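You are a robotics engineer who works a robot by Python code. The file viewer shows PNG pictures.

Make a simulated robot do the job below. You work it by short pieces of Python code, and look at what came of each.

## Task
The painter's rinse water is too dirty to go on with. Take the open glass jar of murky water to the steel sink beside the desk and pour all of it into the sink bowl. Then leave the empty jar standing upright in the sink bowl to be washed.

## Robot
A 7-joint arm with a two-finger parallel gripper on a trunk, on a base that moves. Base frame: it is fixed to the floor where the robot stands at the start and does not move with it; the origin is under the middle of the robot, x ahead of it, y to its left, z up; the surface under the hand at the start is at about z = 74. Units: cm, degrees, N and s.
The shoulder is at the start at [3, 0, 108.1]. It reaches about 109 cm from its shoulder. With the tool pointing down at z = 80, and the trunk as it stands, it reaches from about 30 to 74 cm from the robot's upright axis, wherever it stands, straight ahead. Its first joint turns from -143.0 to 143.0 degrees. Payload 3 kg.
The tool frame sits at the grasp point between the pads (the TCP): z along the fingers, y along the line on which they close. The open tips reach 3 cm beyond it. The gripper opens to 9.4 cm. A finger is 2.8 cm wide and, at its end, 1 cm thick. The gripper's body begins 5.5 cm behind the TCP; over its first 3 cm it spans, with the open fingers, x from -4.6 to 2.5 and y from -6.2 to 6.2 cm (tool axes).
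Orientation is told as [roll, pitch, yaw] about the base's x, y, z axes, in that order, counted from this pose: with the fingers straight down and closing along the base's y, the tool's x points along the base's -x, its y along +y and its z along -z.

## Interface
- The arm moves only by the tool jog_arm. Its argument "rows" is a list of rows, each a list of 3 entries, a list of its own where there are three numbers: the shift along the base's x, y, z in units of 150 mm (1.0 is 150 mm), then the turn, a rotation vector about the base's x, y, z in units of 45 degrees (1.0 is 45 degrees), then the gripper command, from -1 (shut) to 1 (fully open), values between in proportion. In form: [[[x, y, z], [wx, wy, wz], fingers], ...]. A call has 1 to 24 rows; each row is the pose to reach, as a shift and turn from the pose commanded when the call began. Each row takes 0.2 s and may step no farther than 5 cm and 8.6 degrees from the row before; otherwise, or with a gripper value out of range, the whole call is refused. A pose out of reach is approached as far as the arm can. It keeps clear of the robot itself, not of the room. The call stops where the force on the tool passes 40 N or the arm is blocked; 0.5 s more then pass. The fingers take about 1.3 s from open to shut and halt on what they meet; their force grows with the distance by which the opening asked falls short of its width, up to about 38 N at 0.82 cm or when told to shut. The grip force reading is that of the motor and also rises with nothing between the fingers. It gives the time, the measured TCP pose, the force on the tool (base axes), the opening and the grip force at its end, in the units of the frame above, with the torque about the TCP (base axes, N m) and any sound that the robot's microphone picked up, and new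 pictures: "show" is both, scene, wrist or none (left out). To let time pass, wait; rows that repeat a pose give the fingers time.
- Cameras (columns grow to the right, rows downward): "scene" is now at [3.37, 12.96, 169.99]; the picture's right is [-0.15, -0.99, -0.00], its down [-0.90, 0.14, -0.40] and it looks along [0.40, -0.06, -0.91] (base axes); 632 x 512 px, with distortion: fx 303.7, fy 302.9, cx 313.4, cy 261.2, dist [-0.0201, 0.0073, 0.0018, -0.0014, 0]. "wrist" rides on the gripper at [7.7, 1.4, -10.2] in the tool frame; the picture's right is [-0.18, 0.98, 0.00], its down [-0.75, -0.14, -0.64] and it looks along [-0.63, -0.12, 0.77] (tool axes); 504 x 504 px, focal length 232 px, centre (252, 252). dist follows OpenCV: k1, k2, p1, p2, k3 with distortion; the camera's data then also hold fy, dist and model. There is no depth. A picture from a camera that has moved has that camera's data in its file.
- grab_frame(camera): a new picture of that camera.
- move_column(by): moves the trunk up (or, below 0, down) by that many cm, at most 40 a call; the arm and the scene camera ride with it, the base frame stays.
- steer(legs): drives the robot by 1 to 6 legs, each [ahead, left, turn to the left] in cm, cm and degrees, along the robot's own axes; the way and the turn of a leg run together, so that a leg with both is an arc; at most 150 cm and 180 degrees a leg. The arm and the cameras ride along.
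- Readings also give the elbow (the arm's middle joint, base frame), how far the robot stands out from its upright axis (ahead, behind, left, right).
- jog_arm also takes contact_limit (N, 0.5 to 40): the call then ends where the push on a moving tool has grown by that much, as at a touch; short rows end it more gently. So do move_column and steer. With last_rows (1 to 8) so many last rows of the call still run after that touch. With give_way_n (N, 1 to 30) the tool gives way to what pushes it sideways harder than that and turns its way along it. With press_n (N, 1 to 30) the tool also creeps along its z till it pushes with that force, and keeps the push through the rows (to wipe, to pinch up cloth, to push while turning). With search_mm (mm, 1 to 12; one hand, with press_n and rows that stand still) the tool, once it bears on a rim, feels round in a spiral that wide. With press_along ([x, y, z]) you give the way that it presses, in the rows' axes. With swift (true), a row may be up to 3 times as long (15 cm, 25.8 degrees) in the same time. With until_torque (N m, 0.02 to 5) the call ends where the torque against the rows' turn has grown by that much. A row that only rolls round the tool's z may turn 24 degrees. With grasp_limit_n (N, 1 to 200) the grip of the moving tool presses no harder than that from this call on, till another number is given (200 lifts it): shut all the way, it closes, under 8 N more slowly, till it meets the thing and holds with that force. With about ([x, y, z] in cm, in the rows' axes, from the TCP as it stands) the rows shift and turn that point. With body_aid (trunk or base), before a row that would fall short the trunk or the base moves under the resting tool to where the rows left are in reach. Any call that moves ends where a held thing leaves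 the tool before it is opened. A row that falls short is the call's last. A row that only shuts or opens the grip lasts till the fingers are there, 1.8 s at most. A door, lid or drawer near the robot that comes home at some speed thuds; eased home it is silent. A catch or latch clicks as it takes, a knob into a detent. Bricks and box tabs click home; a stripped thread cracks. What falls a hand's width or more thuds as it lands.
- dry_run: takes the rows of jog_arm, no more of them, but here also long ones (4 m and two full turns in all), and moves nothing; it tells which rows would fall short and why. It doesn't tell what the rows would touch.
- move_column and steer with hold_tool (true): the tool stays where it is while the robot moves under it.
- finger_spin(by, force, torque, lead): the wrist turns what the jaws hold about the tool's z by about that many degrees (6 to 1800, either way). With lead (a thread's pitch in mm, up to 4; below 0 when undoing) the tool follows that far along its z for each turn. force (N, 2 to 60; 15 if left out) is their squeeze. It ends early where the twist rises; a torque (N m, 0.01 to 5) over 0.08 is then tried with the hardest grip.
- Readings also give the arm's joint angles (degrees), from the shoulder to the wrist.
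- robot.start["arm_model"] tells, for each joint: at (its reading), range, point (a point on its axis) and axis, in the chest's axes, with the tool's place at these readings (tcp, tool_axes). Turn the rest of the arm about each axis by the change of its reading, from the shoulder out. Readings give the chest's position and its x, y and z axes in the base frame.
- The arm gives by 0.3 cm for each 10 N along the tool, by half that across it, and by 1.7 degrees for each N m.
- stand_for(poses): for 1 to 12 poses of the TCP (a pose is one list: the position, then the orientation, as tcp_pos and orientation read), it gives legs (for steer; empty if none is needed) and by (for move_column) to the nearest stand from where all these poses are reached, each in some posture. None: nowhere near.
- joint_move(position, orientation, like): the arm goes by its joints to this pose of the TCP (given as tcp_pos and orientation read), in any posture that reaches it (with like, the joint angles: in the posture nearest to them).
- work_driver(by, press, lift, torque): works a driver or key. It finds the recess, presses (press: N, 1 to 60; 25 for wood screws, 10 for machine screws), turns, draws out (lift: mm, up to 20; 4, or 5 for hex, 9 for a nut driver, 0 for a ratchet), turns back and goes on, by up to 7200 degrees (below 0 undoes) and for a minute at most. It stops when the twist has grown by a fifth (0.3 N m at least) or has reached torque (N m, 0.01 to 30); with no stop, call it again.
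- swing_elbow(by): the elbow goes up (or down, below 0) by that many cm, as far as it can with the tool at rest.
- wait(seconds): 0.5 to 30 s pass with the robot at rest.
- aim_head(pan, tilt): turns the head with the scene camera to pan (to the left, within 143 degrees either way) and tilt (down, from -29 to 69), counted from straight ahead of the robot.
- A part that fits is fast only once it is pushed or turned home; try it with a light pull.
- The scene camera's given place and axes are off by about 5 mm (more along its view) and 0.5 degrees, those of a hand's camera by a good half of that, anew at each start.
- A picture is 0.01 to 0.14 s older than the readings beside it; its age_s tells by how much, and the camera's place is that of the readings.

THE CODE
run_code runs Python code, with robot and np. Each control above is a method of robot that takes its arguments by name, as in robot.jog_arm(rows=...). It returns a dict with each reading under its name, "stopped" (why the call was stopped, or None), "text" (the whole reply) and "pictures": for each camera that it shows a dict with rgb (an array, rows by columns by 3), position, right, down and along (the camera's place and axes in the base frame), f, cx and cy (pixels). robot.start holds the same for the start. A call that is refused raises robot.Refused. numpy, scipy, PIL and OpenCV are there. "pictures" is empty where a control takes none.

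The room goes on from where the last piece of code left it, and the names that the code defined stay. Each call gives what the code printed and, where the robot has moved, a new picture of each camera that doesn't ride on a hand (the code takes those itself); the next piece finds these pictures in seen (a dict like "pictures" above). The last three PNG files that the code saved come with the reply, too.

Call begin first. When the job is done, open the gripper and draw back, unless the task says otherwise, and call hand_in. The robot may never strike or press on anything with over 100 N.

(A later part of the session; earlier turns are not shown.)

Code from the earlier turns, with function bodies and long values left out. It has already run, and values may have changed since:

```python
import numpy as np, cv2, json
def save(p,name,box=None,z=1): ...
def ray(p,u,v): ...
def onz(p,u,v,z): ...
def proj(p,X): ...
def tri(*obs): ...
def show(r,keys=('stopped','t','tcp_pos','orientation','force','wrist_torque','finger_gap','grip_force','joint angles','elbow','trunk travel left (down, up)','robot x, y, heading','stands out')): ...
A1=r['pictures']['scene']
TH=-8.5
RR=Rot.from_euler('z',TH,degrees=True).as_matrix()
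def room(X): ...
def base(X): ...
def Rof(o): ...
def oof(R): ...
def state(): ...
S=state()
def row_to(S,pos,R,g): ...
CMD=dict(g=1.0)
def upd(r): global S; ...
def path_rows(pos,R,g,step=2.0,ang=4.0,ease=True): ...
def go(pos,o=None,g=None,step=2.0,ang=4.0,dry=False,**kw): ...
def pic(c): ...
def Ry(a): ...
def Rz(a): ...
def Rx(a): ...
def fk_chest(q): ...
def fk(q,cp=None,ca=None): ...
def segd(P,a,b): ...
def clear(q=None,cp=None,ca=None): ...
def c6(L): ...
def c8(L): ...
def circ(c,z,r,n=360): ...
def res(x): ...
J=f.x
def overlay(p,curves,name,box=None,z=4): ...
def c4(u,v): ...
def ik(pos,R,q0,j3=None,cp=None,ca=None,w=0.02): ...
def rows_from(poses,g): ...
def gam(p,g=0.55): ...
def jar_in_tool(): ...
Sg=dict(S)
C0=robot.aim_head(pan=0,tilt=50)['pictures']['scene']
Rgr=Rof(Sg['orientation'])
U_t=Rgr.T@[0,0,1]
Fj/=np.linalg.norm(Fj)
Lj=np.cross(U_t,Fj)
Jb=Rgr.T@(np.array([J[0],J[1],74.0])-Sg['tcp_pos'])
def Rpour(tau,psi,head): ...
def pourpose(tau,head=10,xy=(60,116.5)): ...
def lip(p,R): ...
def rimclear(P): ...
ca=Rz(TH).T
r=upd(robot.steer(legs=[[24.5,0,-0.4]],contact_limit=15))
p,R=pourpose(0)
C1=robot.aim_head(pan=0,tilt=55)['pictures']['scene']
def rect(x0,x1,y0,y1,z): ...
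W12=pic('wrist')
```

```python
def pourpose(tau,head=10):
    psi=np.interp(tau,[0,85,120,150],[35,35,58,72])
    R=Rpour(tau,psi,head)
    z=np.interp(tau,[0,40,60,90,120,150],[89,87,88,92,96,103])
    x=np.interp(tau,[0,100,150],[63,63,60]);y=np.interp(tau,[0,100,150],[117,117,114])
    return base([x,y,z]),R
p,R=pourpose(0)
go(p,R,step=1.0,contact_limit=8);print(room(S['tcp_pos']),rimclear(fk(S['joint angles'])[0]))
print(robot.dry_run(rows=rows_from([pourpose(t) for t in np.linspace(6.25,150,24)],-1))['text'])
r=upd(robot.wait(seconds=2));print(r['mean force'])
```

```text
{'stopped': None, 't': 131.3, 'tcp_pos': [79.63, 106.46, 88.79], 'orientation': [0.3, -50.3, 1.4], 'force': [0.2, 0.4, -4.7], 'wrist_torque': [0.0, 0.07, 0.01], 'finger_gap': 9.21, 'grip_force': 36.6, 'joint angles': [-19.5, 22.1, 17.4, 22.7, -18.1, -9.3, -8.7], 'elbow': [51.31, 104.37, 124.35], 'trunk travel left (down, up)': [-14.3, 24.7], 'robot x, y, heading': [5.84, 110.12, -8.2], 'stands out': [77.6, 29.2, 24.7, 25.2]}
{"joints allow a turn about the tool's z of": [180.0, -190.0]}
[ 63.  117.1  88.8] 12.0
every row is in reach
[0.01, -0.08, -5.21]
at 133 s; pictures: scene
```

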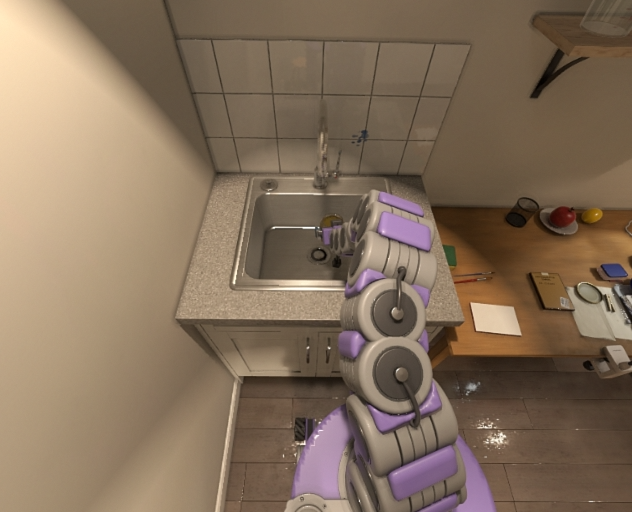

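```python
def tip(a,b,step=2.0,pose=None):
    pose=pose or pourpose
    n=int(np.ceil(abs(b-a)/step));assert n<=24
    r=upd(robot.jog_arm(rows=rows_from([pose(t) for t in np.linspace(a,b,n+1)[1:]],-1)))
    R=Rof(S['orientation']);l,u=lip(np.array(S['tcp_pos']),R)
    print(r['stopped'],'tilt',round(np.degrees(np.arccos(u[2])),1),'lip',room(l),'q',S['joint angles'],'F',r['force'],'gap',r['finger_gap'],'rim',rimclear(fk(S['joint angles'])[0]),{k:r[k] for k in r if 'sound' in k or 'short' in k})
    return r
tip(0,28,2.0)
tip(28,55,1.5)
D1=pic('scene');W13=pic('wrist')
save(D1,'a.png',(230,160,410,310),6);save(gam(W13,0.7),'b.png',None,2)
r=upd(robot.wait(seconds=1));print(r['mean force'])
```

```text
None tilt 28.0 lip [ 63.4 122.2  89.1] q [-10.8, 22.5, 6.8, 21.2, -14.8, -4.0, -34.4] F [0.3, -0.7, -5.6] gap 9.21 rim 14.2 {}
None tilt 54.9 lip [ 60.6 121.6  86.6] q [3.9, 22.5, -8.1, 21.9, -10.9, -6.6, -62.4] F [0.9, 0.6, -3.4] gap 9.2 rim 13.3 {}
[-0.05, 0.01, -4.08]
at 143 s; pictures: scene, a.png, b.png
```

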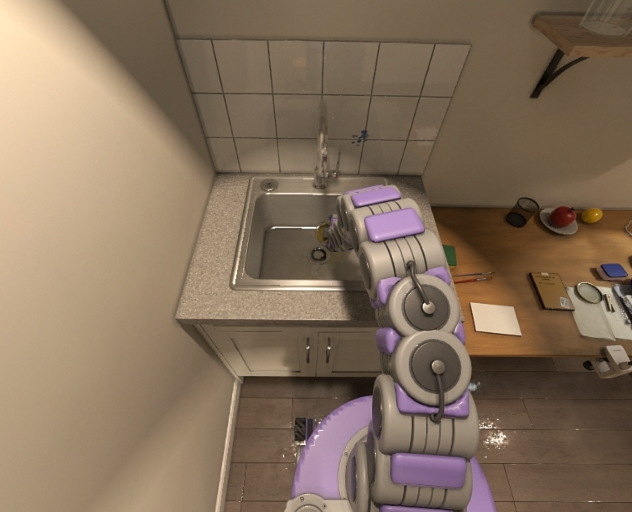

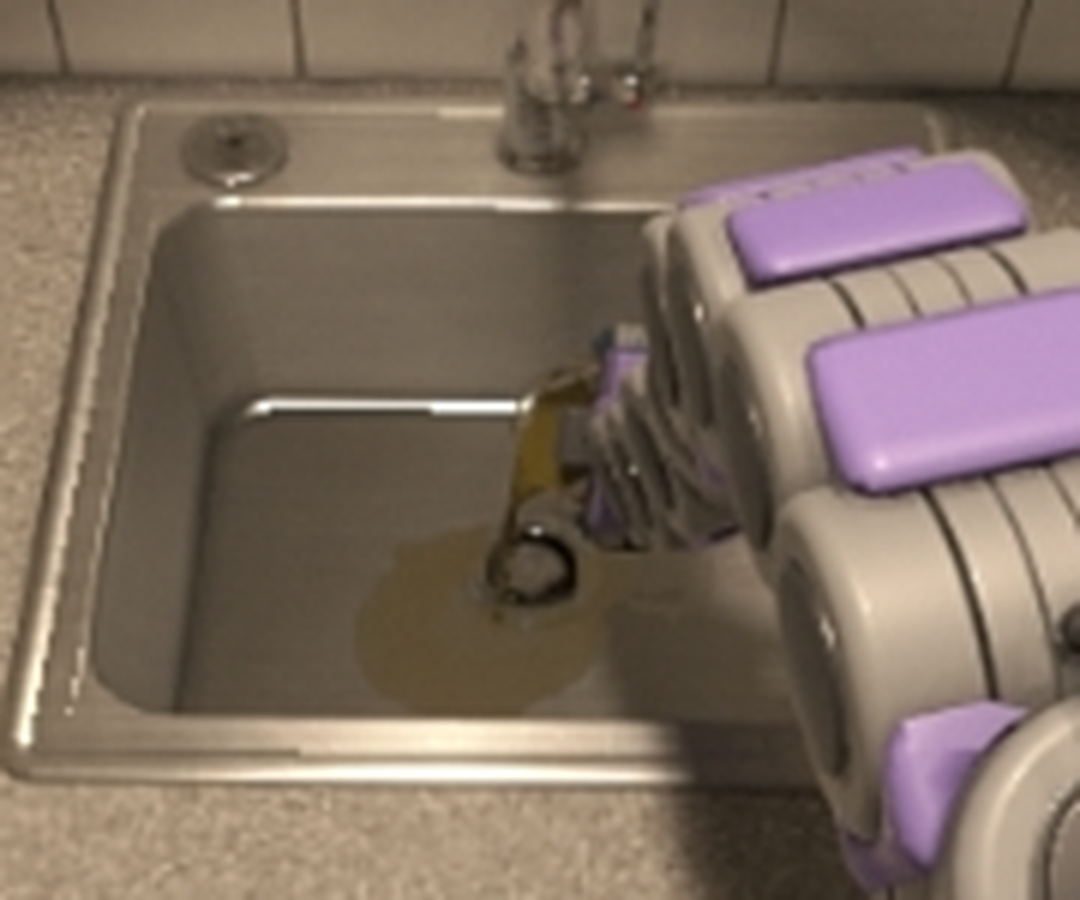

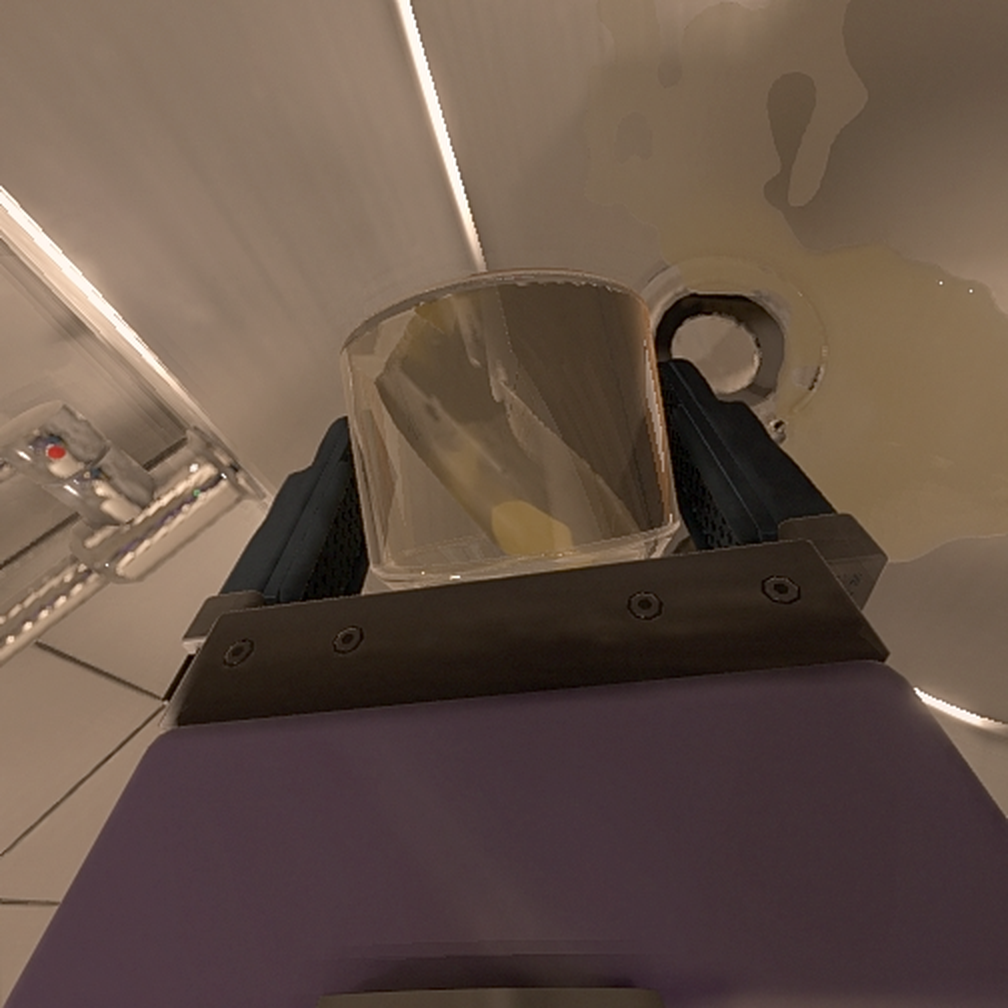

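```python
tip(55,88,1.5)
tip(88,120,1.6)
r=upd(robot.wait(seconds=2));print(r['mean force'])
D2=pic('scene');W14=pic('wrist')
save(D2,'a.png',(230,130,410,310),6);save(gam(W14,0.7),'b.png',None,2)
```

```text
None tilt 87.9 lip [ 60.1 120.   88. ] q [13.7, 21.9, -21.1, 24.3, 7.9, -15.5, -97.5] F [-0.1, -0.5, -2.3] gap 9.18 rim 11.3 {}
None tilt 120.1 lip [ 60.9 116.2  90.5] q [17.5, 21.3, -28.2, 26.5, 19.6, -22.7, -130.5] F [0.8, -0.3, -2.0] gap 9.19 rim 10.3 {}
[-0.15, 0.03, -2.01]
at 158 s; pictures: scene, a.png, b.png
```

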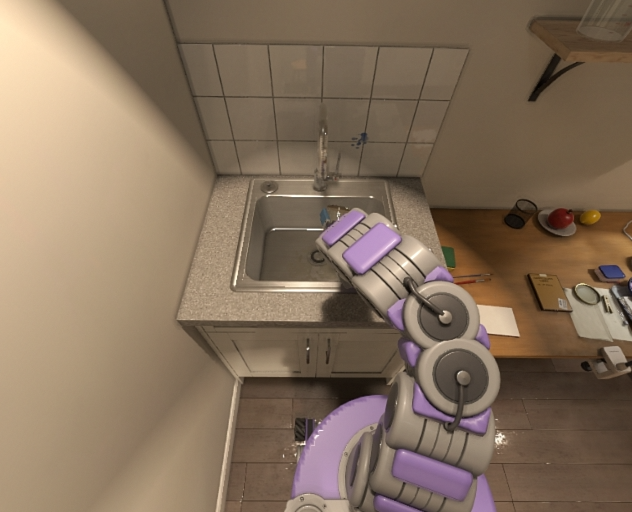

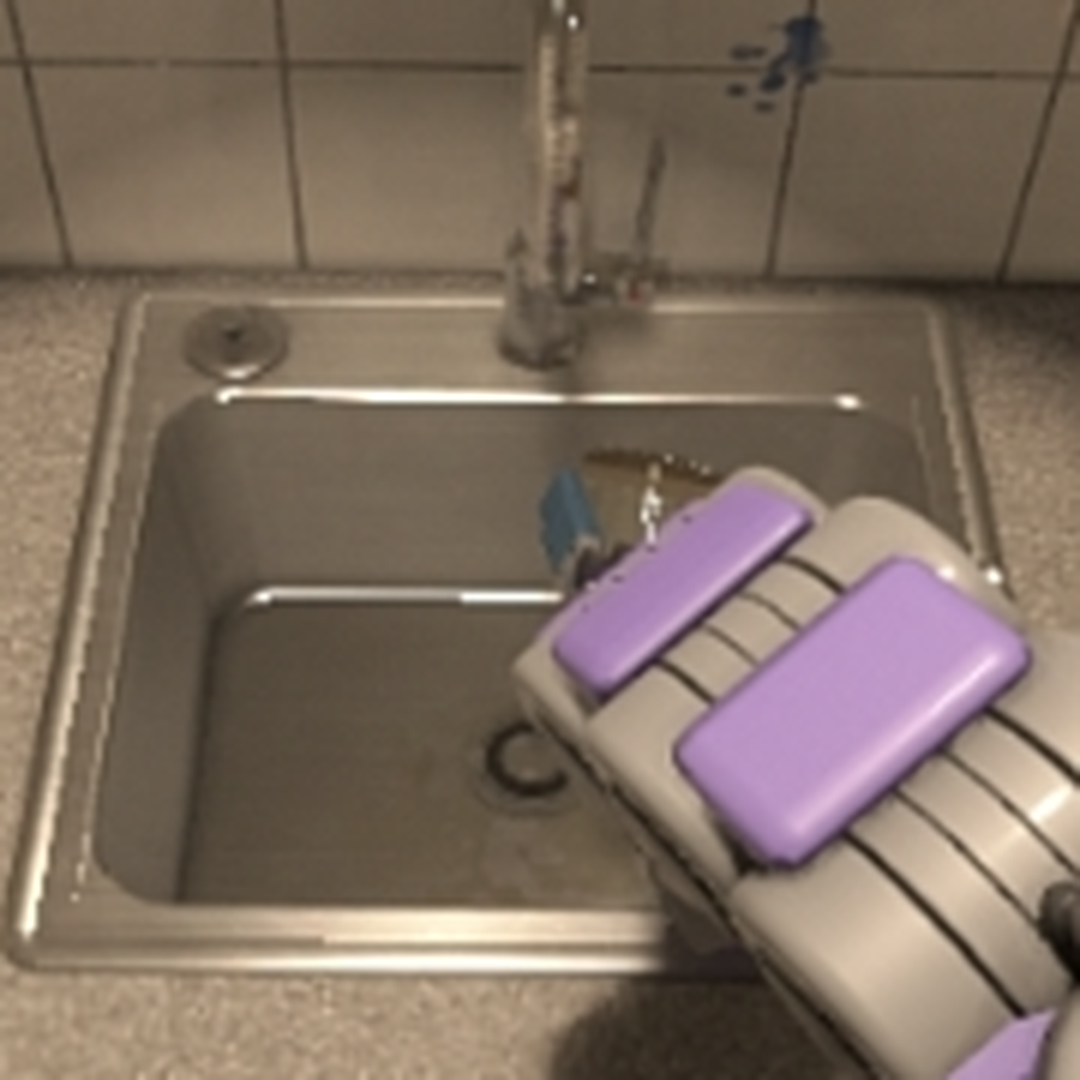

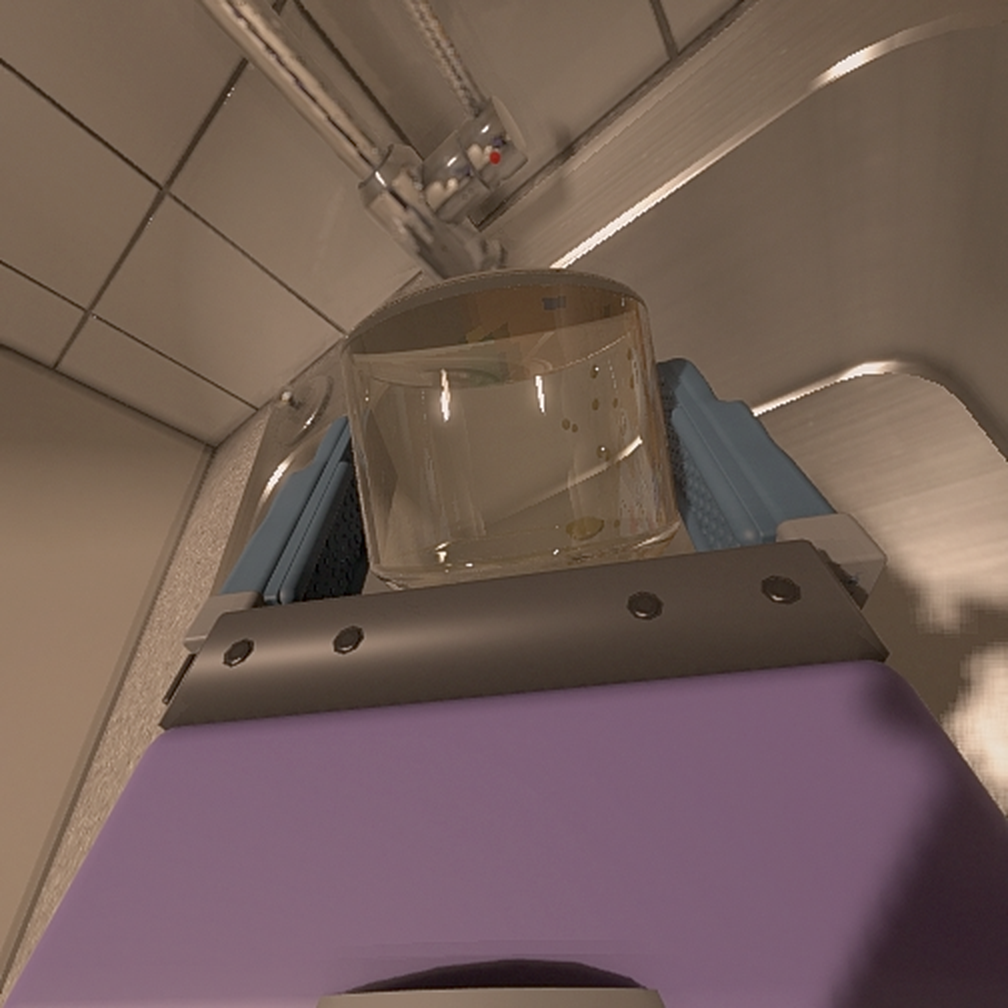

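```python
print(robot.dry_run(rows=rows_from([pourpose(t) for t in np.linspace(122,148,14)],-1))['text'])
tip(120,136,1.6)
tip(136,148,1.5)
r=upd(robot.wait(seconds=6));print(r['mean force'])
D3=pic('scene');W15=pic('wrist')
save(D3,'a.png',(230,130,410,310),6);save(gam(W15,0.7),'b.png',None,2)
```

```text
every row is in reach
None tilt 136.1 lip [ 61.  115.1  94.1] q [16.1, 21.7, -29.0, 28.1, 26.9, -28.8, -140.9] F [0.0, 0.5, -1.7] gap 9.19 rim 9.9 {}
None tilt 147.6 lip [ 61.7 114.3  97.2] q [16.8, 22.4, -28.8, 28.4, 30.2, -33.0, -147.4] F [0.0, -0.3, -1.5] gap 9.19 rim 9.4 {}
[-0.08, -0.02, -2.0]
at 169 s; pictures: scene, a.png, b.png
```

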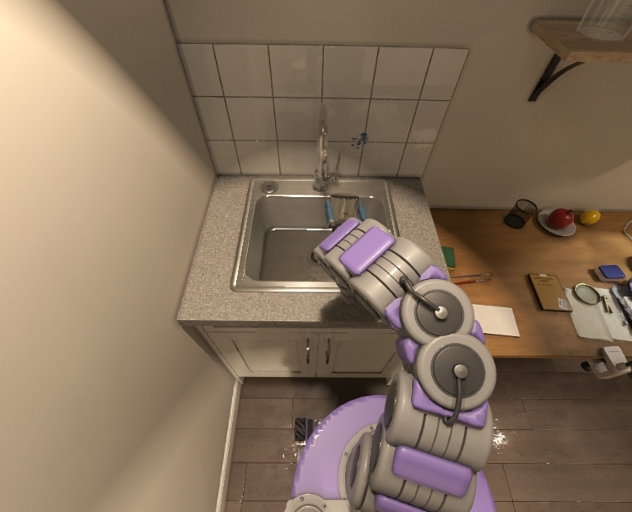

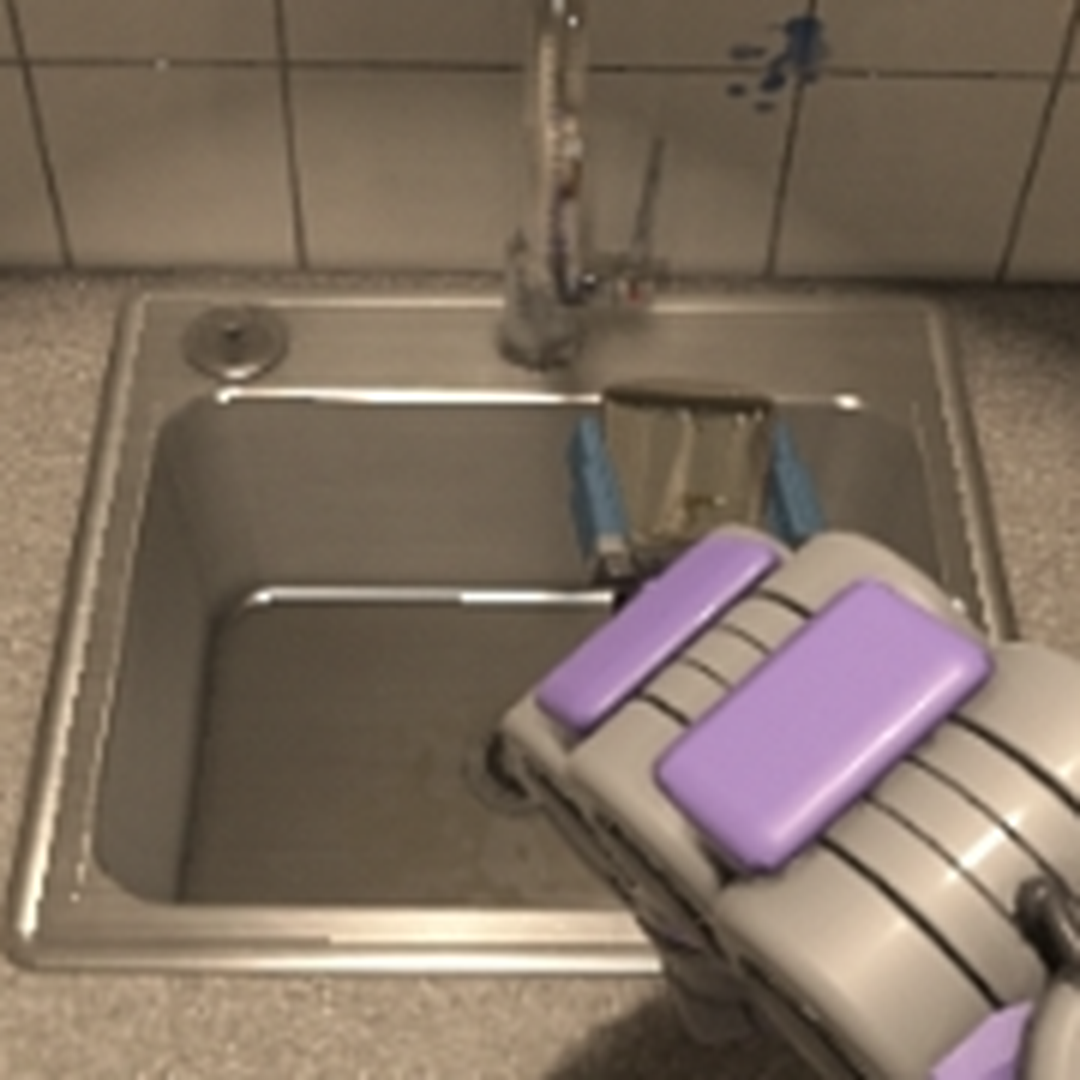

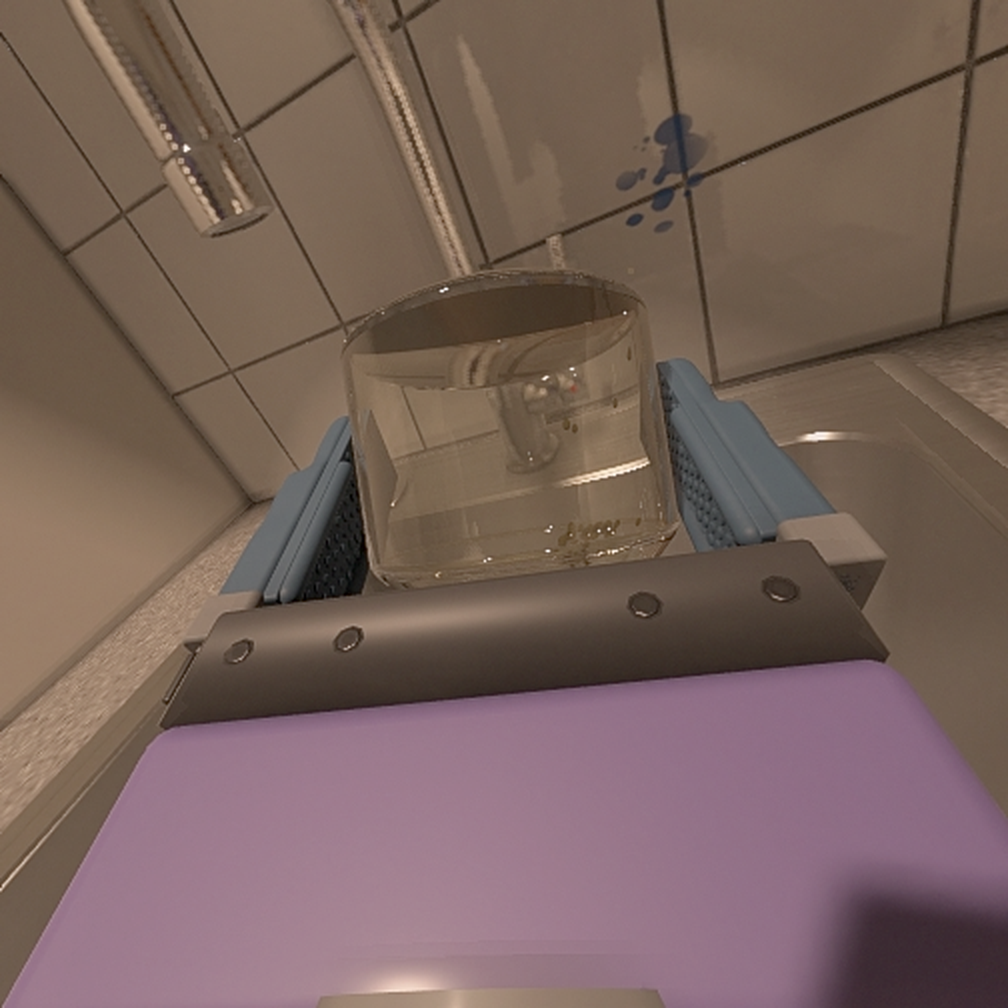

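```python
r=upd(robot.wait(seconds=4));print(r['mean force'])
tip(148,90,3);tip(90,0,4)
Rp=Rpour(0,35,15)
for xy in ((67,134),(67.5,111)):
    p=base([*xy,77.0])
    print(robot.dry_run(rows=rows_from([(base([*xy,89]),Rp),(p,Rp)],-1))['text'])
    q,e=ik(p,Rp,S['joint angles']);print(q,e,rimclear(fk(q)[0]))
D4=pic('scene');W16=pic('wrist')
save(D4,'a.png',(230,130,410,310),6);save(gam(W16,0.7),'b.png',None,2)
```

```text
[0.0, -0.18, -2.01]
None tilt 90.2 lip [ 60.2 119.5  88. ] q [14.7, 21.9, -22.3, 24.2, 9.7, -15.6, -100.2] F [1.0, 0.3, -1.8] gap 9.19 rim 11.2 {}
None tilt 0.1 lip [ 67.1 115.8  92.9] q [-14.7, 22.6, 12.3, 22.9, -16.4, -10.0, -4.4] F [0.5, -0.6, -2.0] gap 9.19 rim 12.5 {}
every row is in reach
[-26.98  32.28   5.89  12.39  -1.43  -5.58   3.01] 0.0014001273006408808 7.0
every row is in reach
[  0.04  30.9    3.51  15.21 -38.85  -9.15  21.77] 0.002048023394974108 6.9
at 183 s; pictures: scene, a.png, b.png
```

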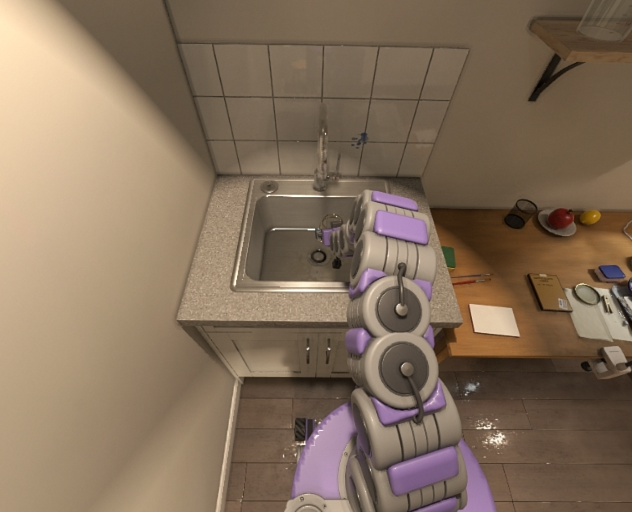

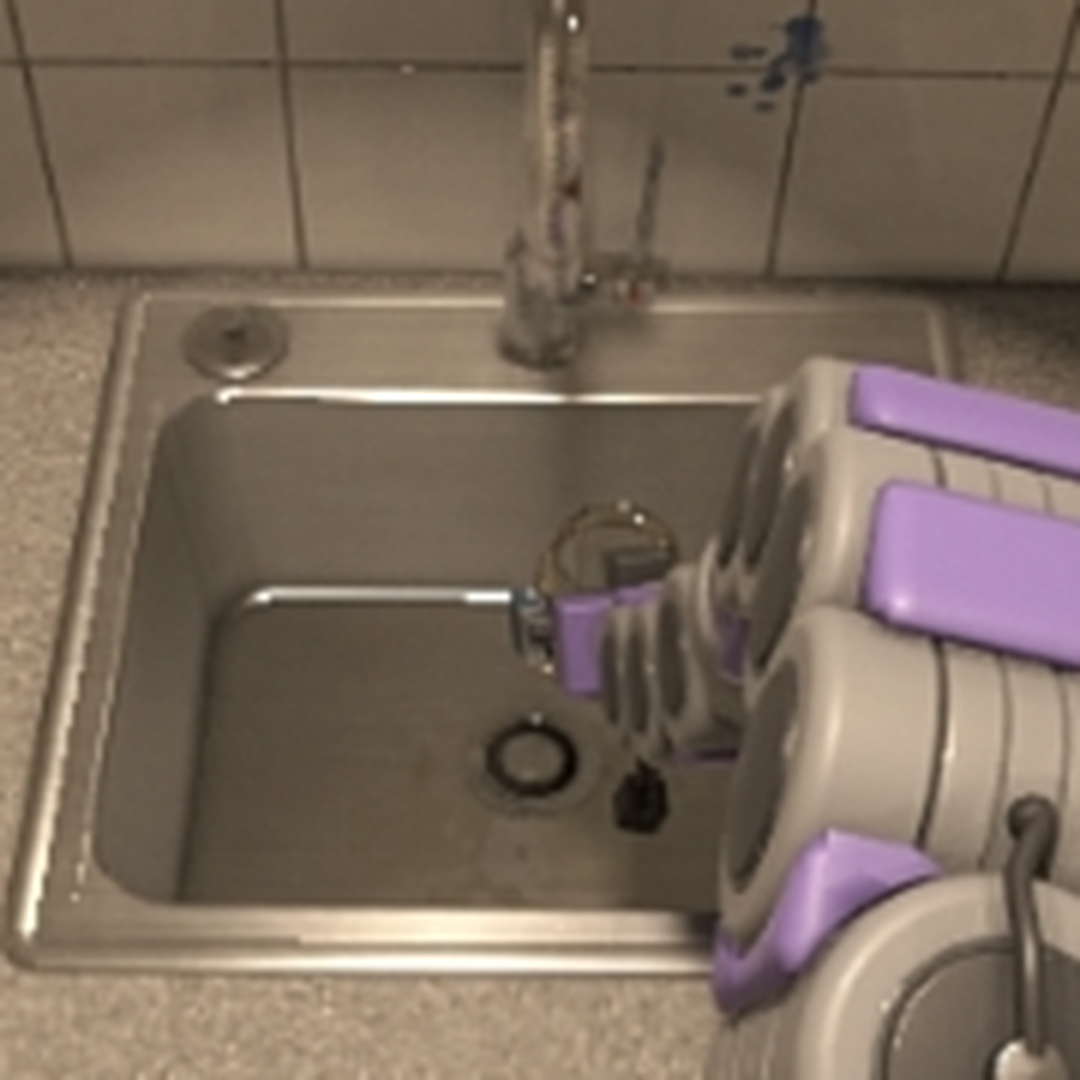

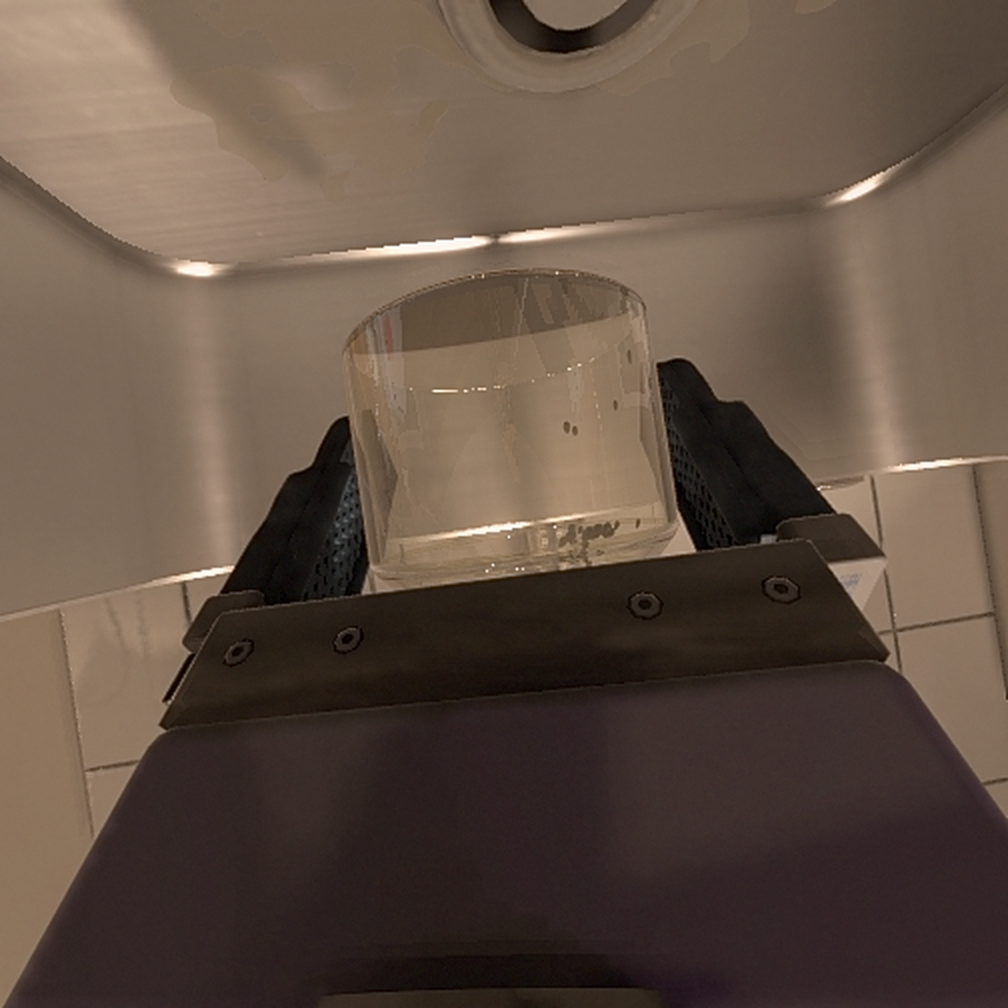

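```python
X,e=tri((W13,718/2,352/2),(D1,230+532/6,160+568/6));print('drain',room(X),e)
for z in (72,73):
    print(z,[room(onz(W16,u/2,v/2,z)) for u,v in ((300,260),(700,212),(950,125),(60,215),(545,92),(445,20),(690,15))])
for xy,h in (((67,134),15),((69,133.5),15),((69,133.5),30),((69,133.5),38)):
    Rp=Rpour(0,35,h);p=base([*xy,76.5])
    print(robot.dry_run(rows=rows_from([(base([*xy,89]),Rp),(p,Rp)],-1))['text'])
    for j3 in (-8,0,8):
        q,e=ik(p,Rp,S['joint angles'],j3);print(h,q.round(0),round(e,2),rimclear(fk(q)[0]))
```

```text
drain [ 63.8 122.2  72.7] [0.27, 0.27]
72 [array([ 80.3, 107.3,  72. ]), array([ 79.8, 133.6,  72. ]), array([ 74.2, 145.2,  72. ]), array([74.2, 97.9, 72. ]), array([ 69.8, 121.7,  72. ]), array([ 66.6, 117.5,  72. ]), array([ 67.1, 126.8,  72. ])]
73 [array([ 78.5, 107.9,  73. ]), array([ 78.1, 132.6,  73. ]), array([ 72.8, 143.6,  73. ]), array([72.8, 99. , 73. ]), array([ 68.7, 121.3,  73. ]), array([ 65.6, 117.5,  73. ]), array([ 66.1, 126.2,  73. ])]
every row is in reach
15 [ -7.  33.  -8.  12.  27.  -6. -22.] 0.0 6.8
15 [-19.  32.   0.  12.  10.  -6.  -7.] 0.0 6.8
15 [-30.  33.   8.  12.  -6.  -5.   8.] 0.0 6.7
every row is in reach
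15 [ -6.  34.  -8.  10.  34.  -4. -32.] 0.0 7.9
15 [-18.  33.   0.  10.  10.  -4.  -8.] 0.0 8.0
15 [-29.  34.   8.  10. -15.  -4.  16.] 0.0 7.8
every row is in reach
30 [ -0.  34.  -8.   9. -50.  -4.  38.] 0.0 9.2
30 [-13.  34.  -0.  10. -57.  -5.  45.] 0.0 9.2
30 [-25.  34.   8.   9. -68.  -7.  57.] 0.0 9.0
every row is in reach
38 [  2.  35.  -8.   7. -87.  -5.  68.] 0.0 9.9
38 [-10.  35.   0.   8. -81.  -7.  63.] 0.0 10.1
38 [-22.  35.   8.   8. -86.  -9.  68.] 0.0 9.8
at 183 s; pictures: scene
```

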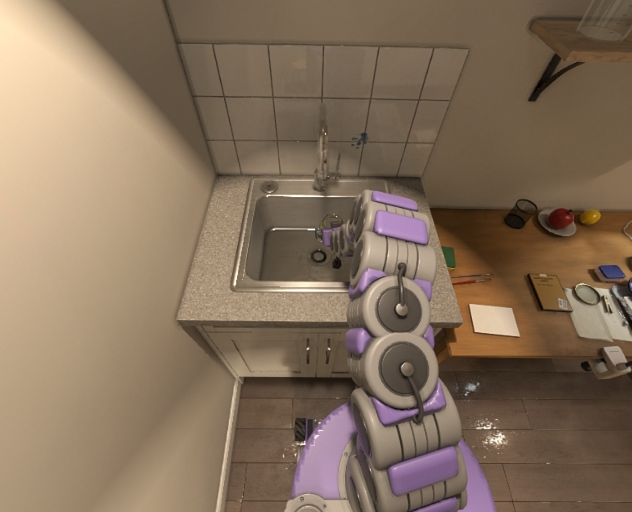

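```python
Rp=Rpour(0,35,28)
go(base([69,133.5,87]),Rp,step=1.5,ang=2,contact_limit=10);print(room(S['tcp_pos']),rimclear(fk(S['joint angles'])[0]))
go(base([69,133.5,79.5]),Rp,step=1.0,contact_limit=6);print(room(S['tcp_pos']),rimclear(fk(S['joint angles'])[0]))
D5=pic('scene');W17=pic('wrist')
save(D5,'a.png',(230,160,410,340),6);save(gam(W17,0.7),'b.png',None,2)
```

```text
{'stopped': None, 't': 191.2, 'tcp_pos': [87.74, 121.9, 87.0], 'orientation': [0.4, -50.1, 19.0], 'force': [-0.4, -0.4, -2.4], 'wrist_torque': [0.01, -0.01, 0.02], 'finger_gap': 9.19, 'grip_force': 35.8, 'joint angles': [-6.7, 27.6, -5.2, 14.7, -38.0, -4.9, 31.5], 'elbow': [56.01, 113.64, 119.59], 'trunk travel left (down, up)': [-15.3, 23.7], 'robot x, y, heading': [5.84, 110.12, -8.2], 'stands out': [84.8, 29.2, 29.7, 25.2]}
{"joints allow a turn about the tool's z of": [330.0, -280.0]}
[ 68.8 133.5  87. ] 14.4
{'stopped': None, 't': 194.9, 'tcp_pos': [88.04, 121.71, 79.36], 'orientation': [-0.2, -50.4, 19.4], 'force': [-0.3, 0.3, -2.2], 'wrist_torque': [0.01, 0.0, 0.02], 'finger_gap': 9.19, 'grip_force': 35.5, 'joint angles': [-8.1, 31.8, -3.6, 11.7, -37.0, -4.9, 27.8], 'elbow': [56.58, 113.33, 111.84], 'trunk travel left (down, up)': [-15.3, 23.7], 'robot x, y, heading': [5.84, 110.12, -8.2], 'stands out': [85.1, 29.2, 29.7, 25.2]}
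{"joints allow a turn about the tool's z of": [330.0, -260.0]}
[ 69.1 133.4  79.4] 10.7
at 195 s; pictures: scene, a.png, b.png
```

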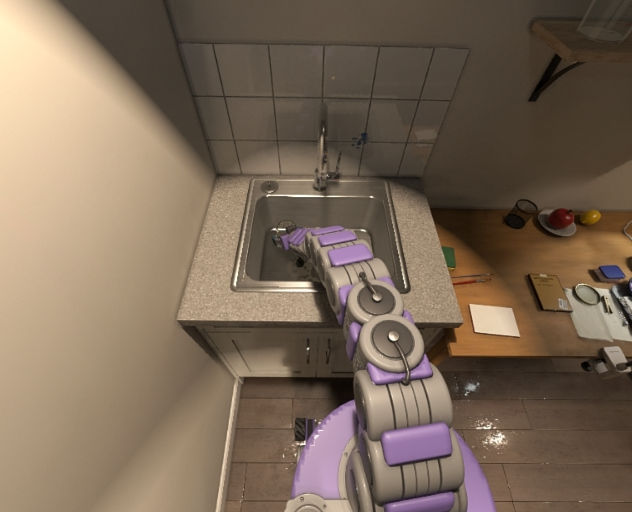

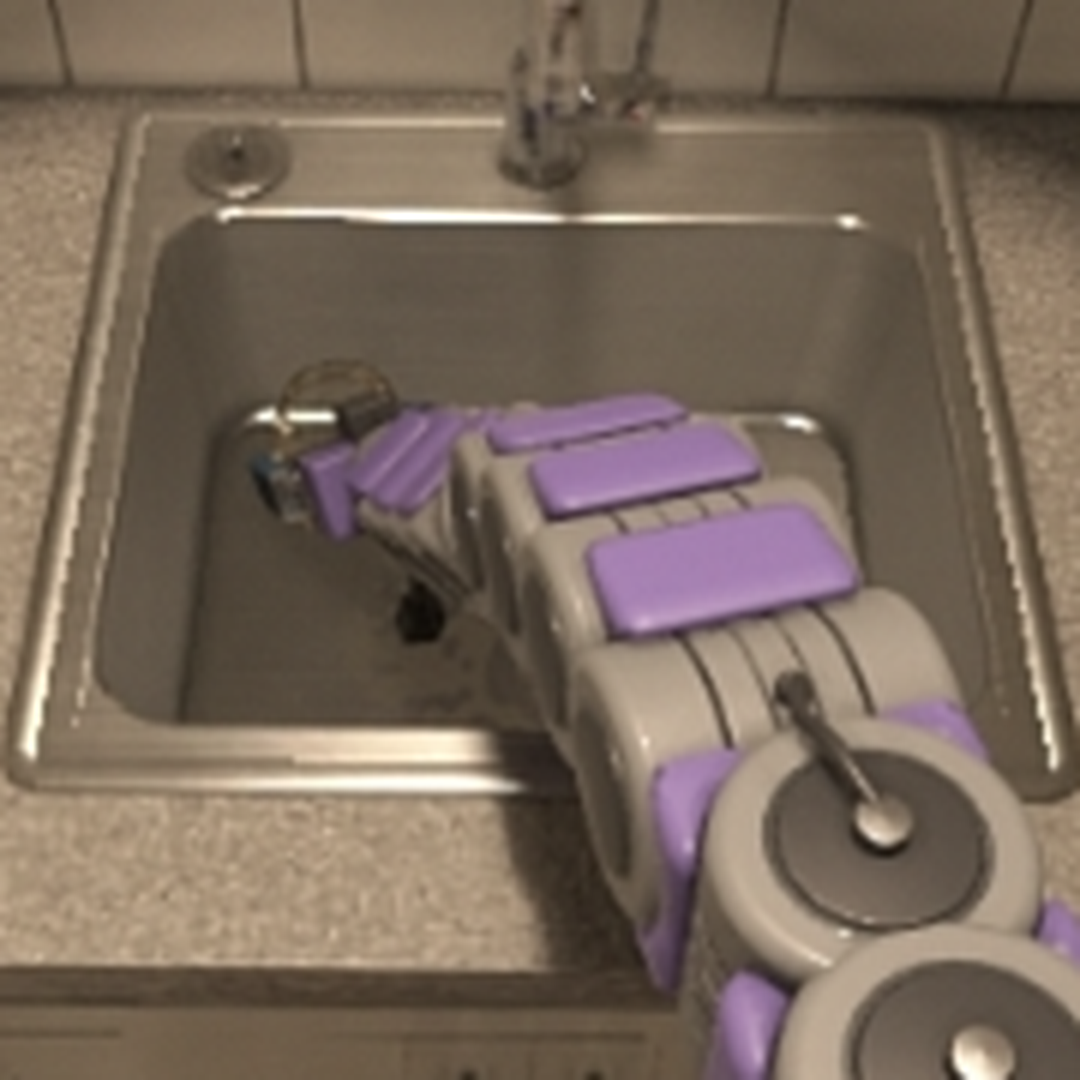

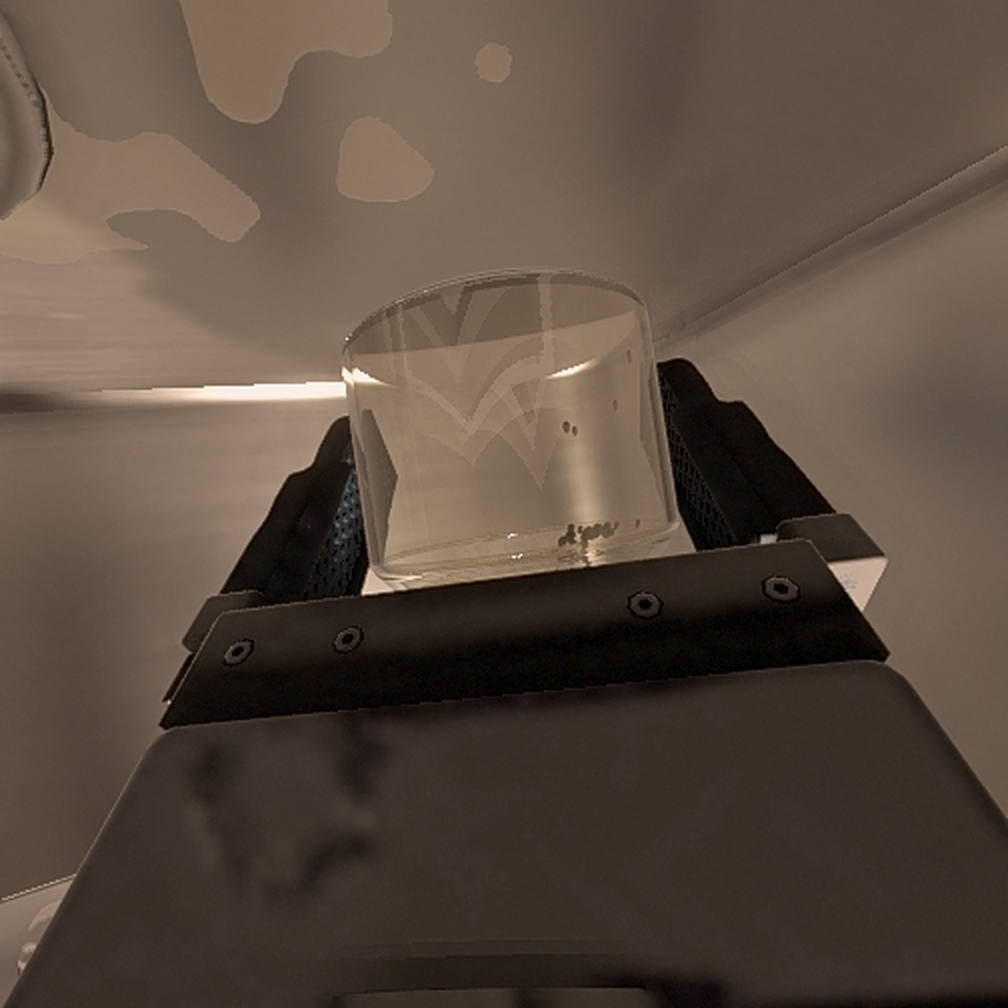

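```python
rows=[[[0,0,-0.15*k/15],[0,0,0],-1] for k in range(1,25)]
r=upd(robot.jog_arm(rows=rows,contact_limit=3));show(r)
r=upd(robot.wait(seconds=1.5));print(r['mean force'],r['wrist_torque'],room(S['tcp_pos']),rimclear(fk(S['joint angles'])[0]))
W18=pic('wrist');save(gam(W18,0.7),'b.png',None,2)
```

```text
{'stopped': "stopped in row 8: the force on the tool changed by as much as was asked; the commanded pose now lies on the row's line, as far along as the tool got", 't': 197.1, 'tcp_pos': [88.08, 121.72, 78.4], 'orientation': [0.1, -50.6, 19.3], 'force': [-0.4, -0.2, 0.0], 'wrist_torque': [0.06, 0.0, 0.02], 'finger_gap': 9.19, 'grip_force': 35.4, 'joint angles': [-7.3, 32.4, -4.1, 11.1, -37.5, -4.8, 28.2], 'elbow': [56.63, 112.95, 110.64], 'trunk travel left (down, up)': [-15.3, 23.7], 'robot x, y, heading': [5.84, 110.12, -8.2], 'stands out': [85.1, 29.2, 29.6, 25.2]}
{"joints allow a turn about the tool's z of": [340.0, -260.0], 'stopped in row 8': "the force on the tool changed by as much as was asked; the commanded pose now lies on the row's line, as far along as the tool got"}
[-0.04, -0.02, -0.11] [0.09, 0.0, -0.03] [ 69.1 133.4  78.4] 10.2
at 199 s; pictures: scene, b.png
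```

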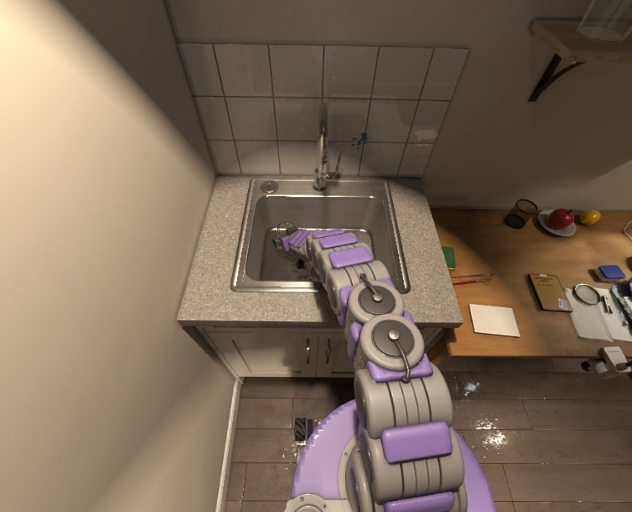

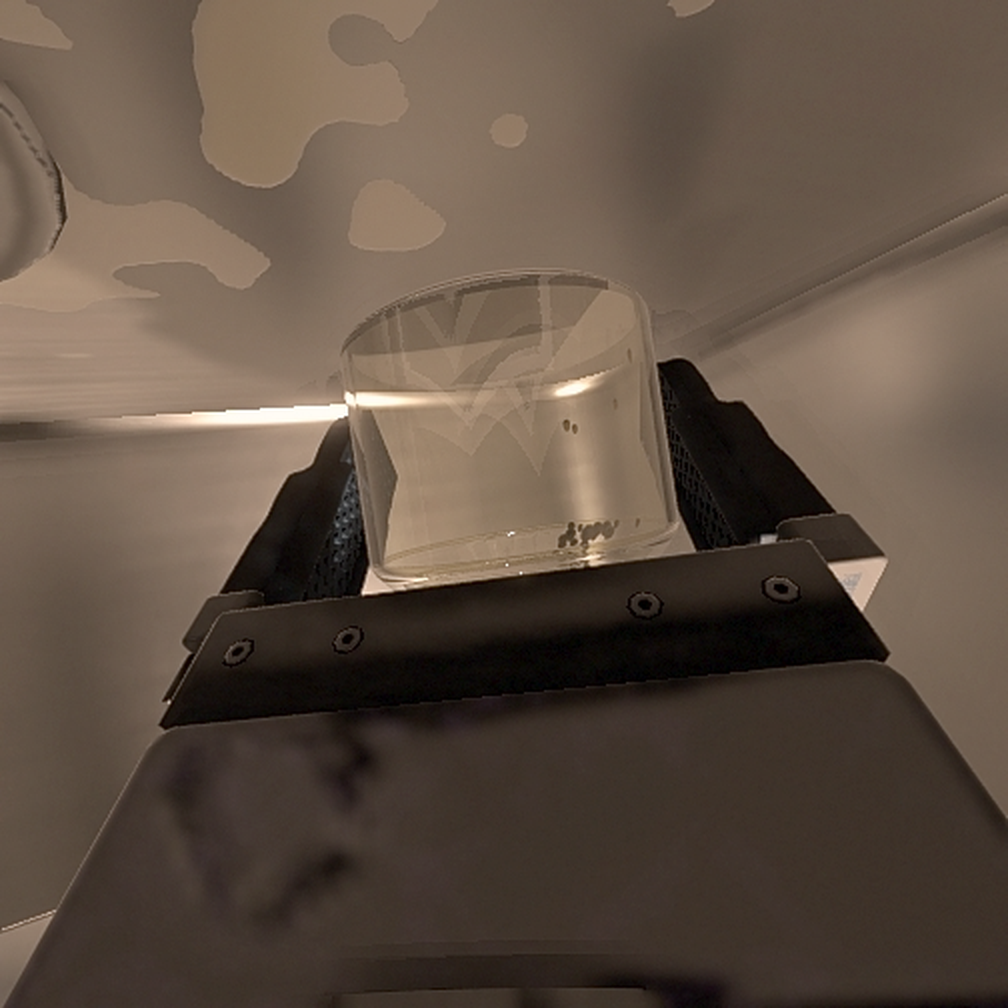

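```python
for i in range(3):
    rows=[[[0,0,0],[k*0.25/45,0,0],-1] for k in (1,2,3,4,4)]
    r=upd(robot.jog_arm(rows=rows,about=[0.7,4.6,-4.4]))
    r=upd(robot.wait(seconds=1));print(r['stopped'],r['mean force'],r['wrist_torque'],r['tcp_pos'],r['orientation'])
    if r['wrist_torque'][0]<0.03 and r['mean force'][2]>-1: break
```

```text
None [-0.11, 0.07, 0.96] [-0.09, 0.02, 0.0] [88.1, 121.68, 78.44] [1.0, -50.6, 18.5]
at 201 s; pictures: scene
```

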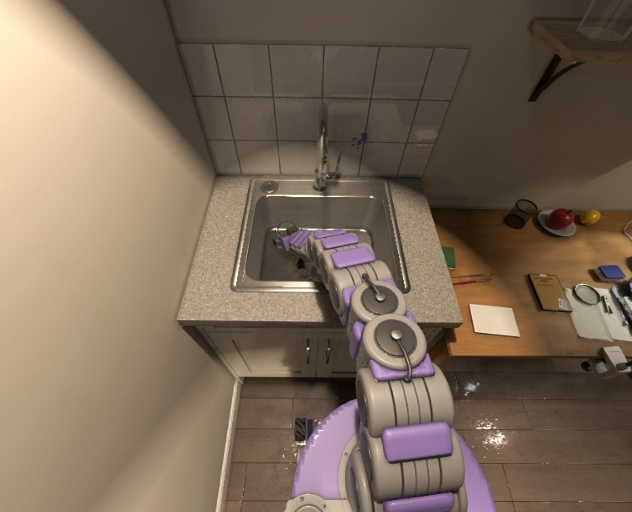

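```python
r=upd(robot.jog_arm(rows=[[[0,0,0],[-k*0.25/45,0,0],-1] for k in (1,2,2)],about=[0.7,4.6,-4.4]))
r=upd(robot.wait(seconds=1));print(r['mean force'],r['wrist_torque'])
r=upd(robot.jog_arm(rows=[[[0,0,0],[0,0,0],g] for g in (0.8,0.9,1,1,1)]));CMD['g']=1;show(r)
Srel=dict(S);Rn=Rof(S['orientation'])
go(np.array(S['tcp_pos'])-4*Rn[:,2],None,step=0.4,contact_limit=4)
W19=pic('wrist');save(gam(W19,0.7),'a.png',None,2)
```

```text
[0.08, -0.41, -0.35] [-0.06, -0.02, -0.01]
{'stopped': None, 't': 203.6, 'tcp_pos': [88.08, 121.76, 78.45], 'orientation': [0.8, -50.5, 18.6], 'force': [1.0, 0.1, 0.1], 'wrist_torque': [-0.01, 0.02, -0.02], 'finger_gap': 9.41, 'grip_force': 0.0, 'joint angles': [-6.1, 32.4, -4.8, 11.0, -38.2, -4.6, 29.2], 'elbow': [56.45, 112.78, 110.7], 'trunk travel left (down, up)': [-15.3, 23.7], 'robot x, y, heading': [5.84, 110.12, -8.2], 'stands out': [85.2, 29.2, 29.7, 25.2]}
{'mean force': [0.14, -0.15, -0.11], "joints allow a turn about the tool's z of": [330.0, -260.0]}
{'stopped': None, 't': 207.4, 'tcp_pos': [85.15, 120.78, 80.97], 'orientation': [0.8, -50.5, 18.6], 'force': [-0.6, -0.2, 0.3], 'wrist_torque': [0.04, 0.0, -0.03], 'finger_gap': 9.41, 'grip_force': 0.1, 'joint angles': [-12.6, 29.3, 0.3, 15.6, -32.5, -7.6, 20.8], 'elbow': [55.88, 113.55, 115.37], 'trunk travel left (down, up)': [-15.3, 23.7], 'robot x, y, heading': [5.84, 110.12, -8.2], 'stands out': [82.4, 29.2, 28.3, 25.2]}
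{"joints allow a turn about the tool's z of": [300.0, -260.0]}
at 207 s; pictures: scene, a.png
```

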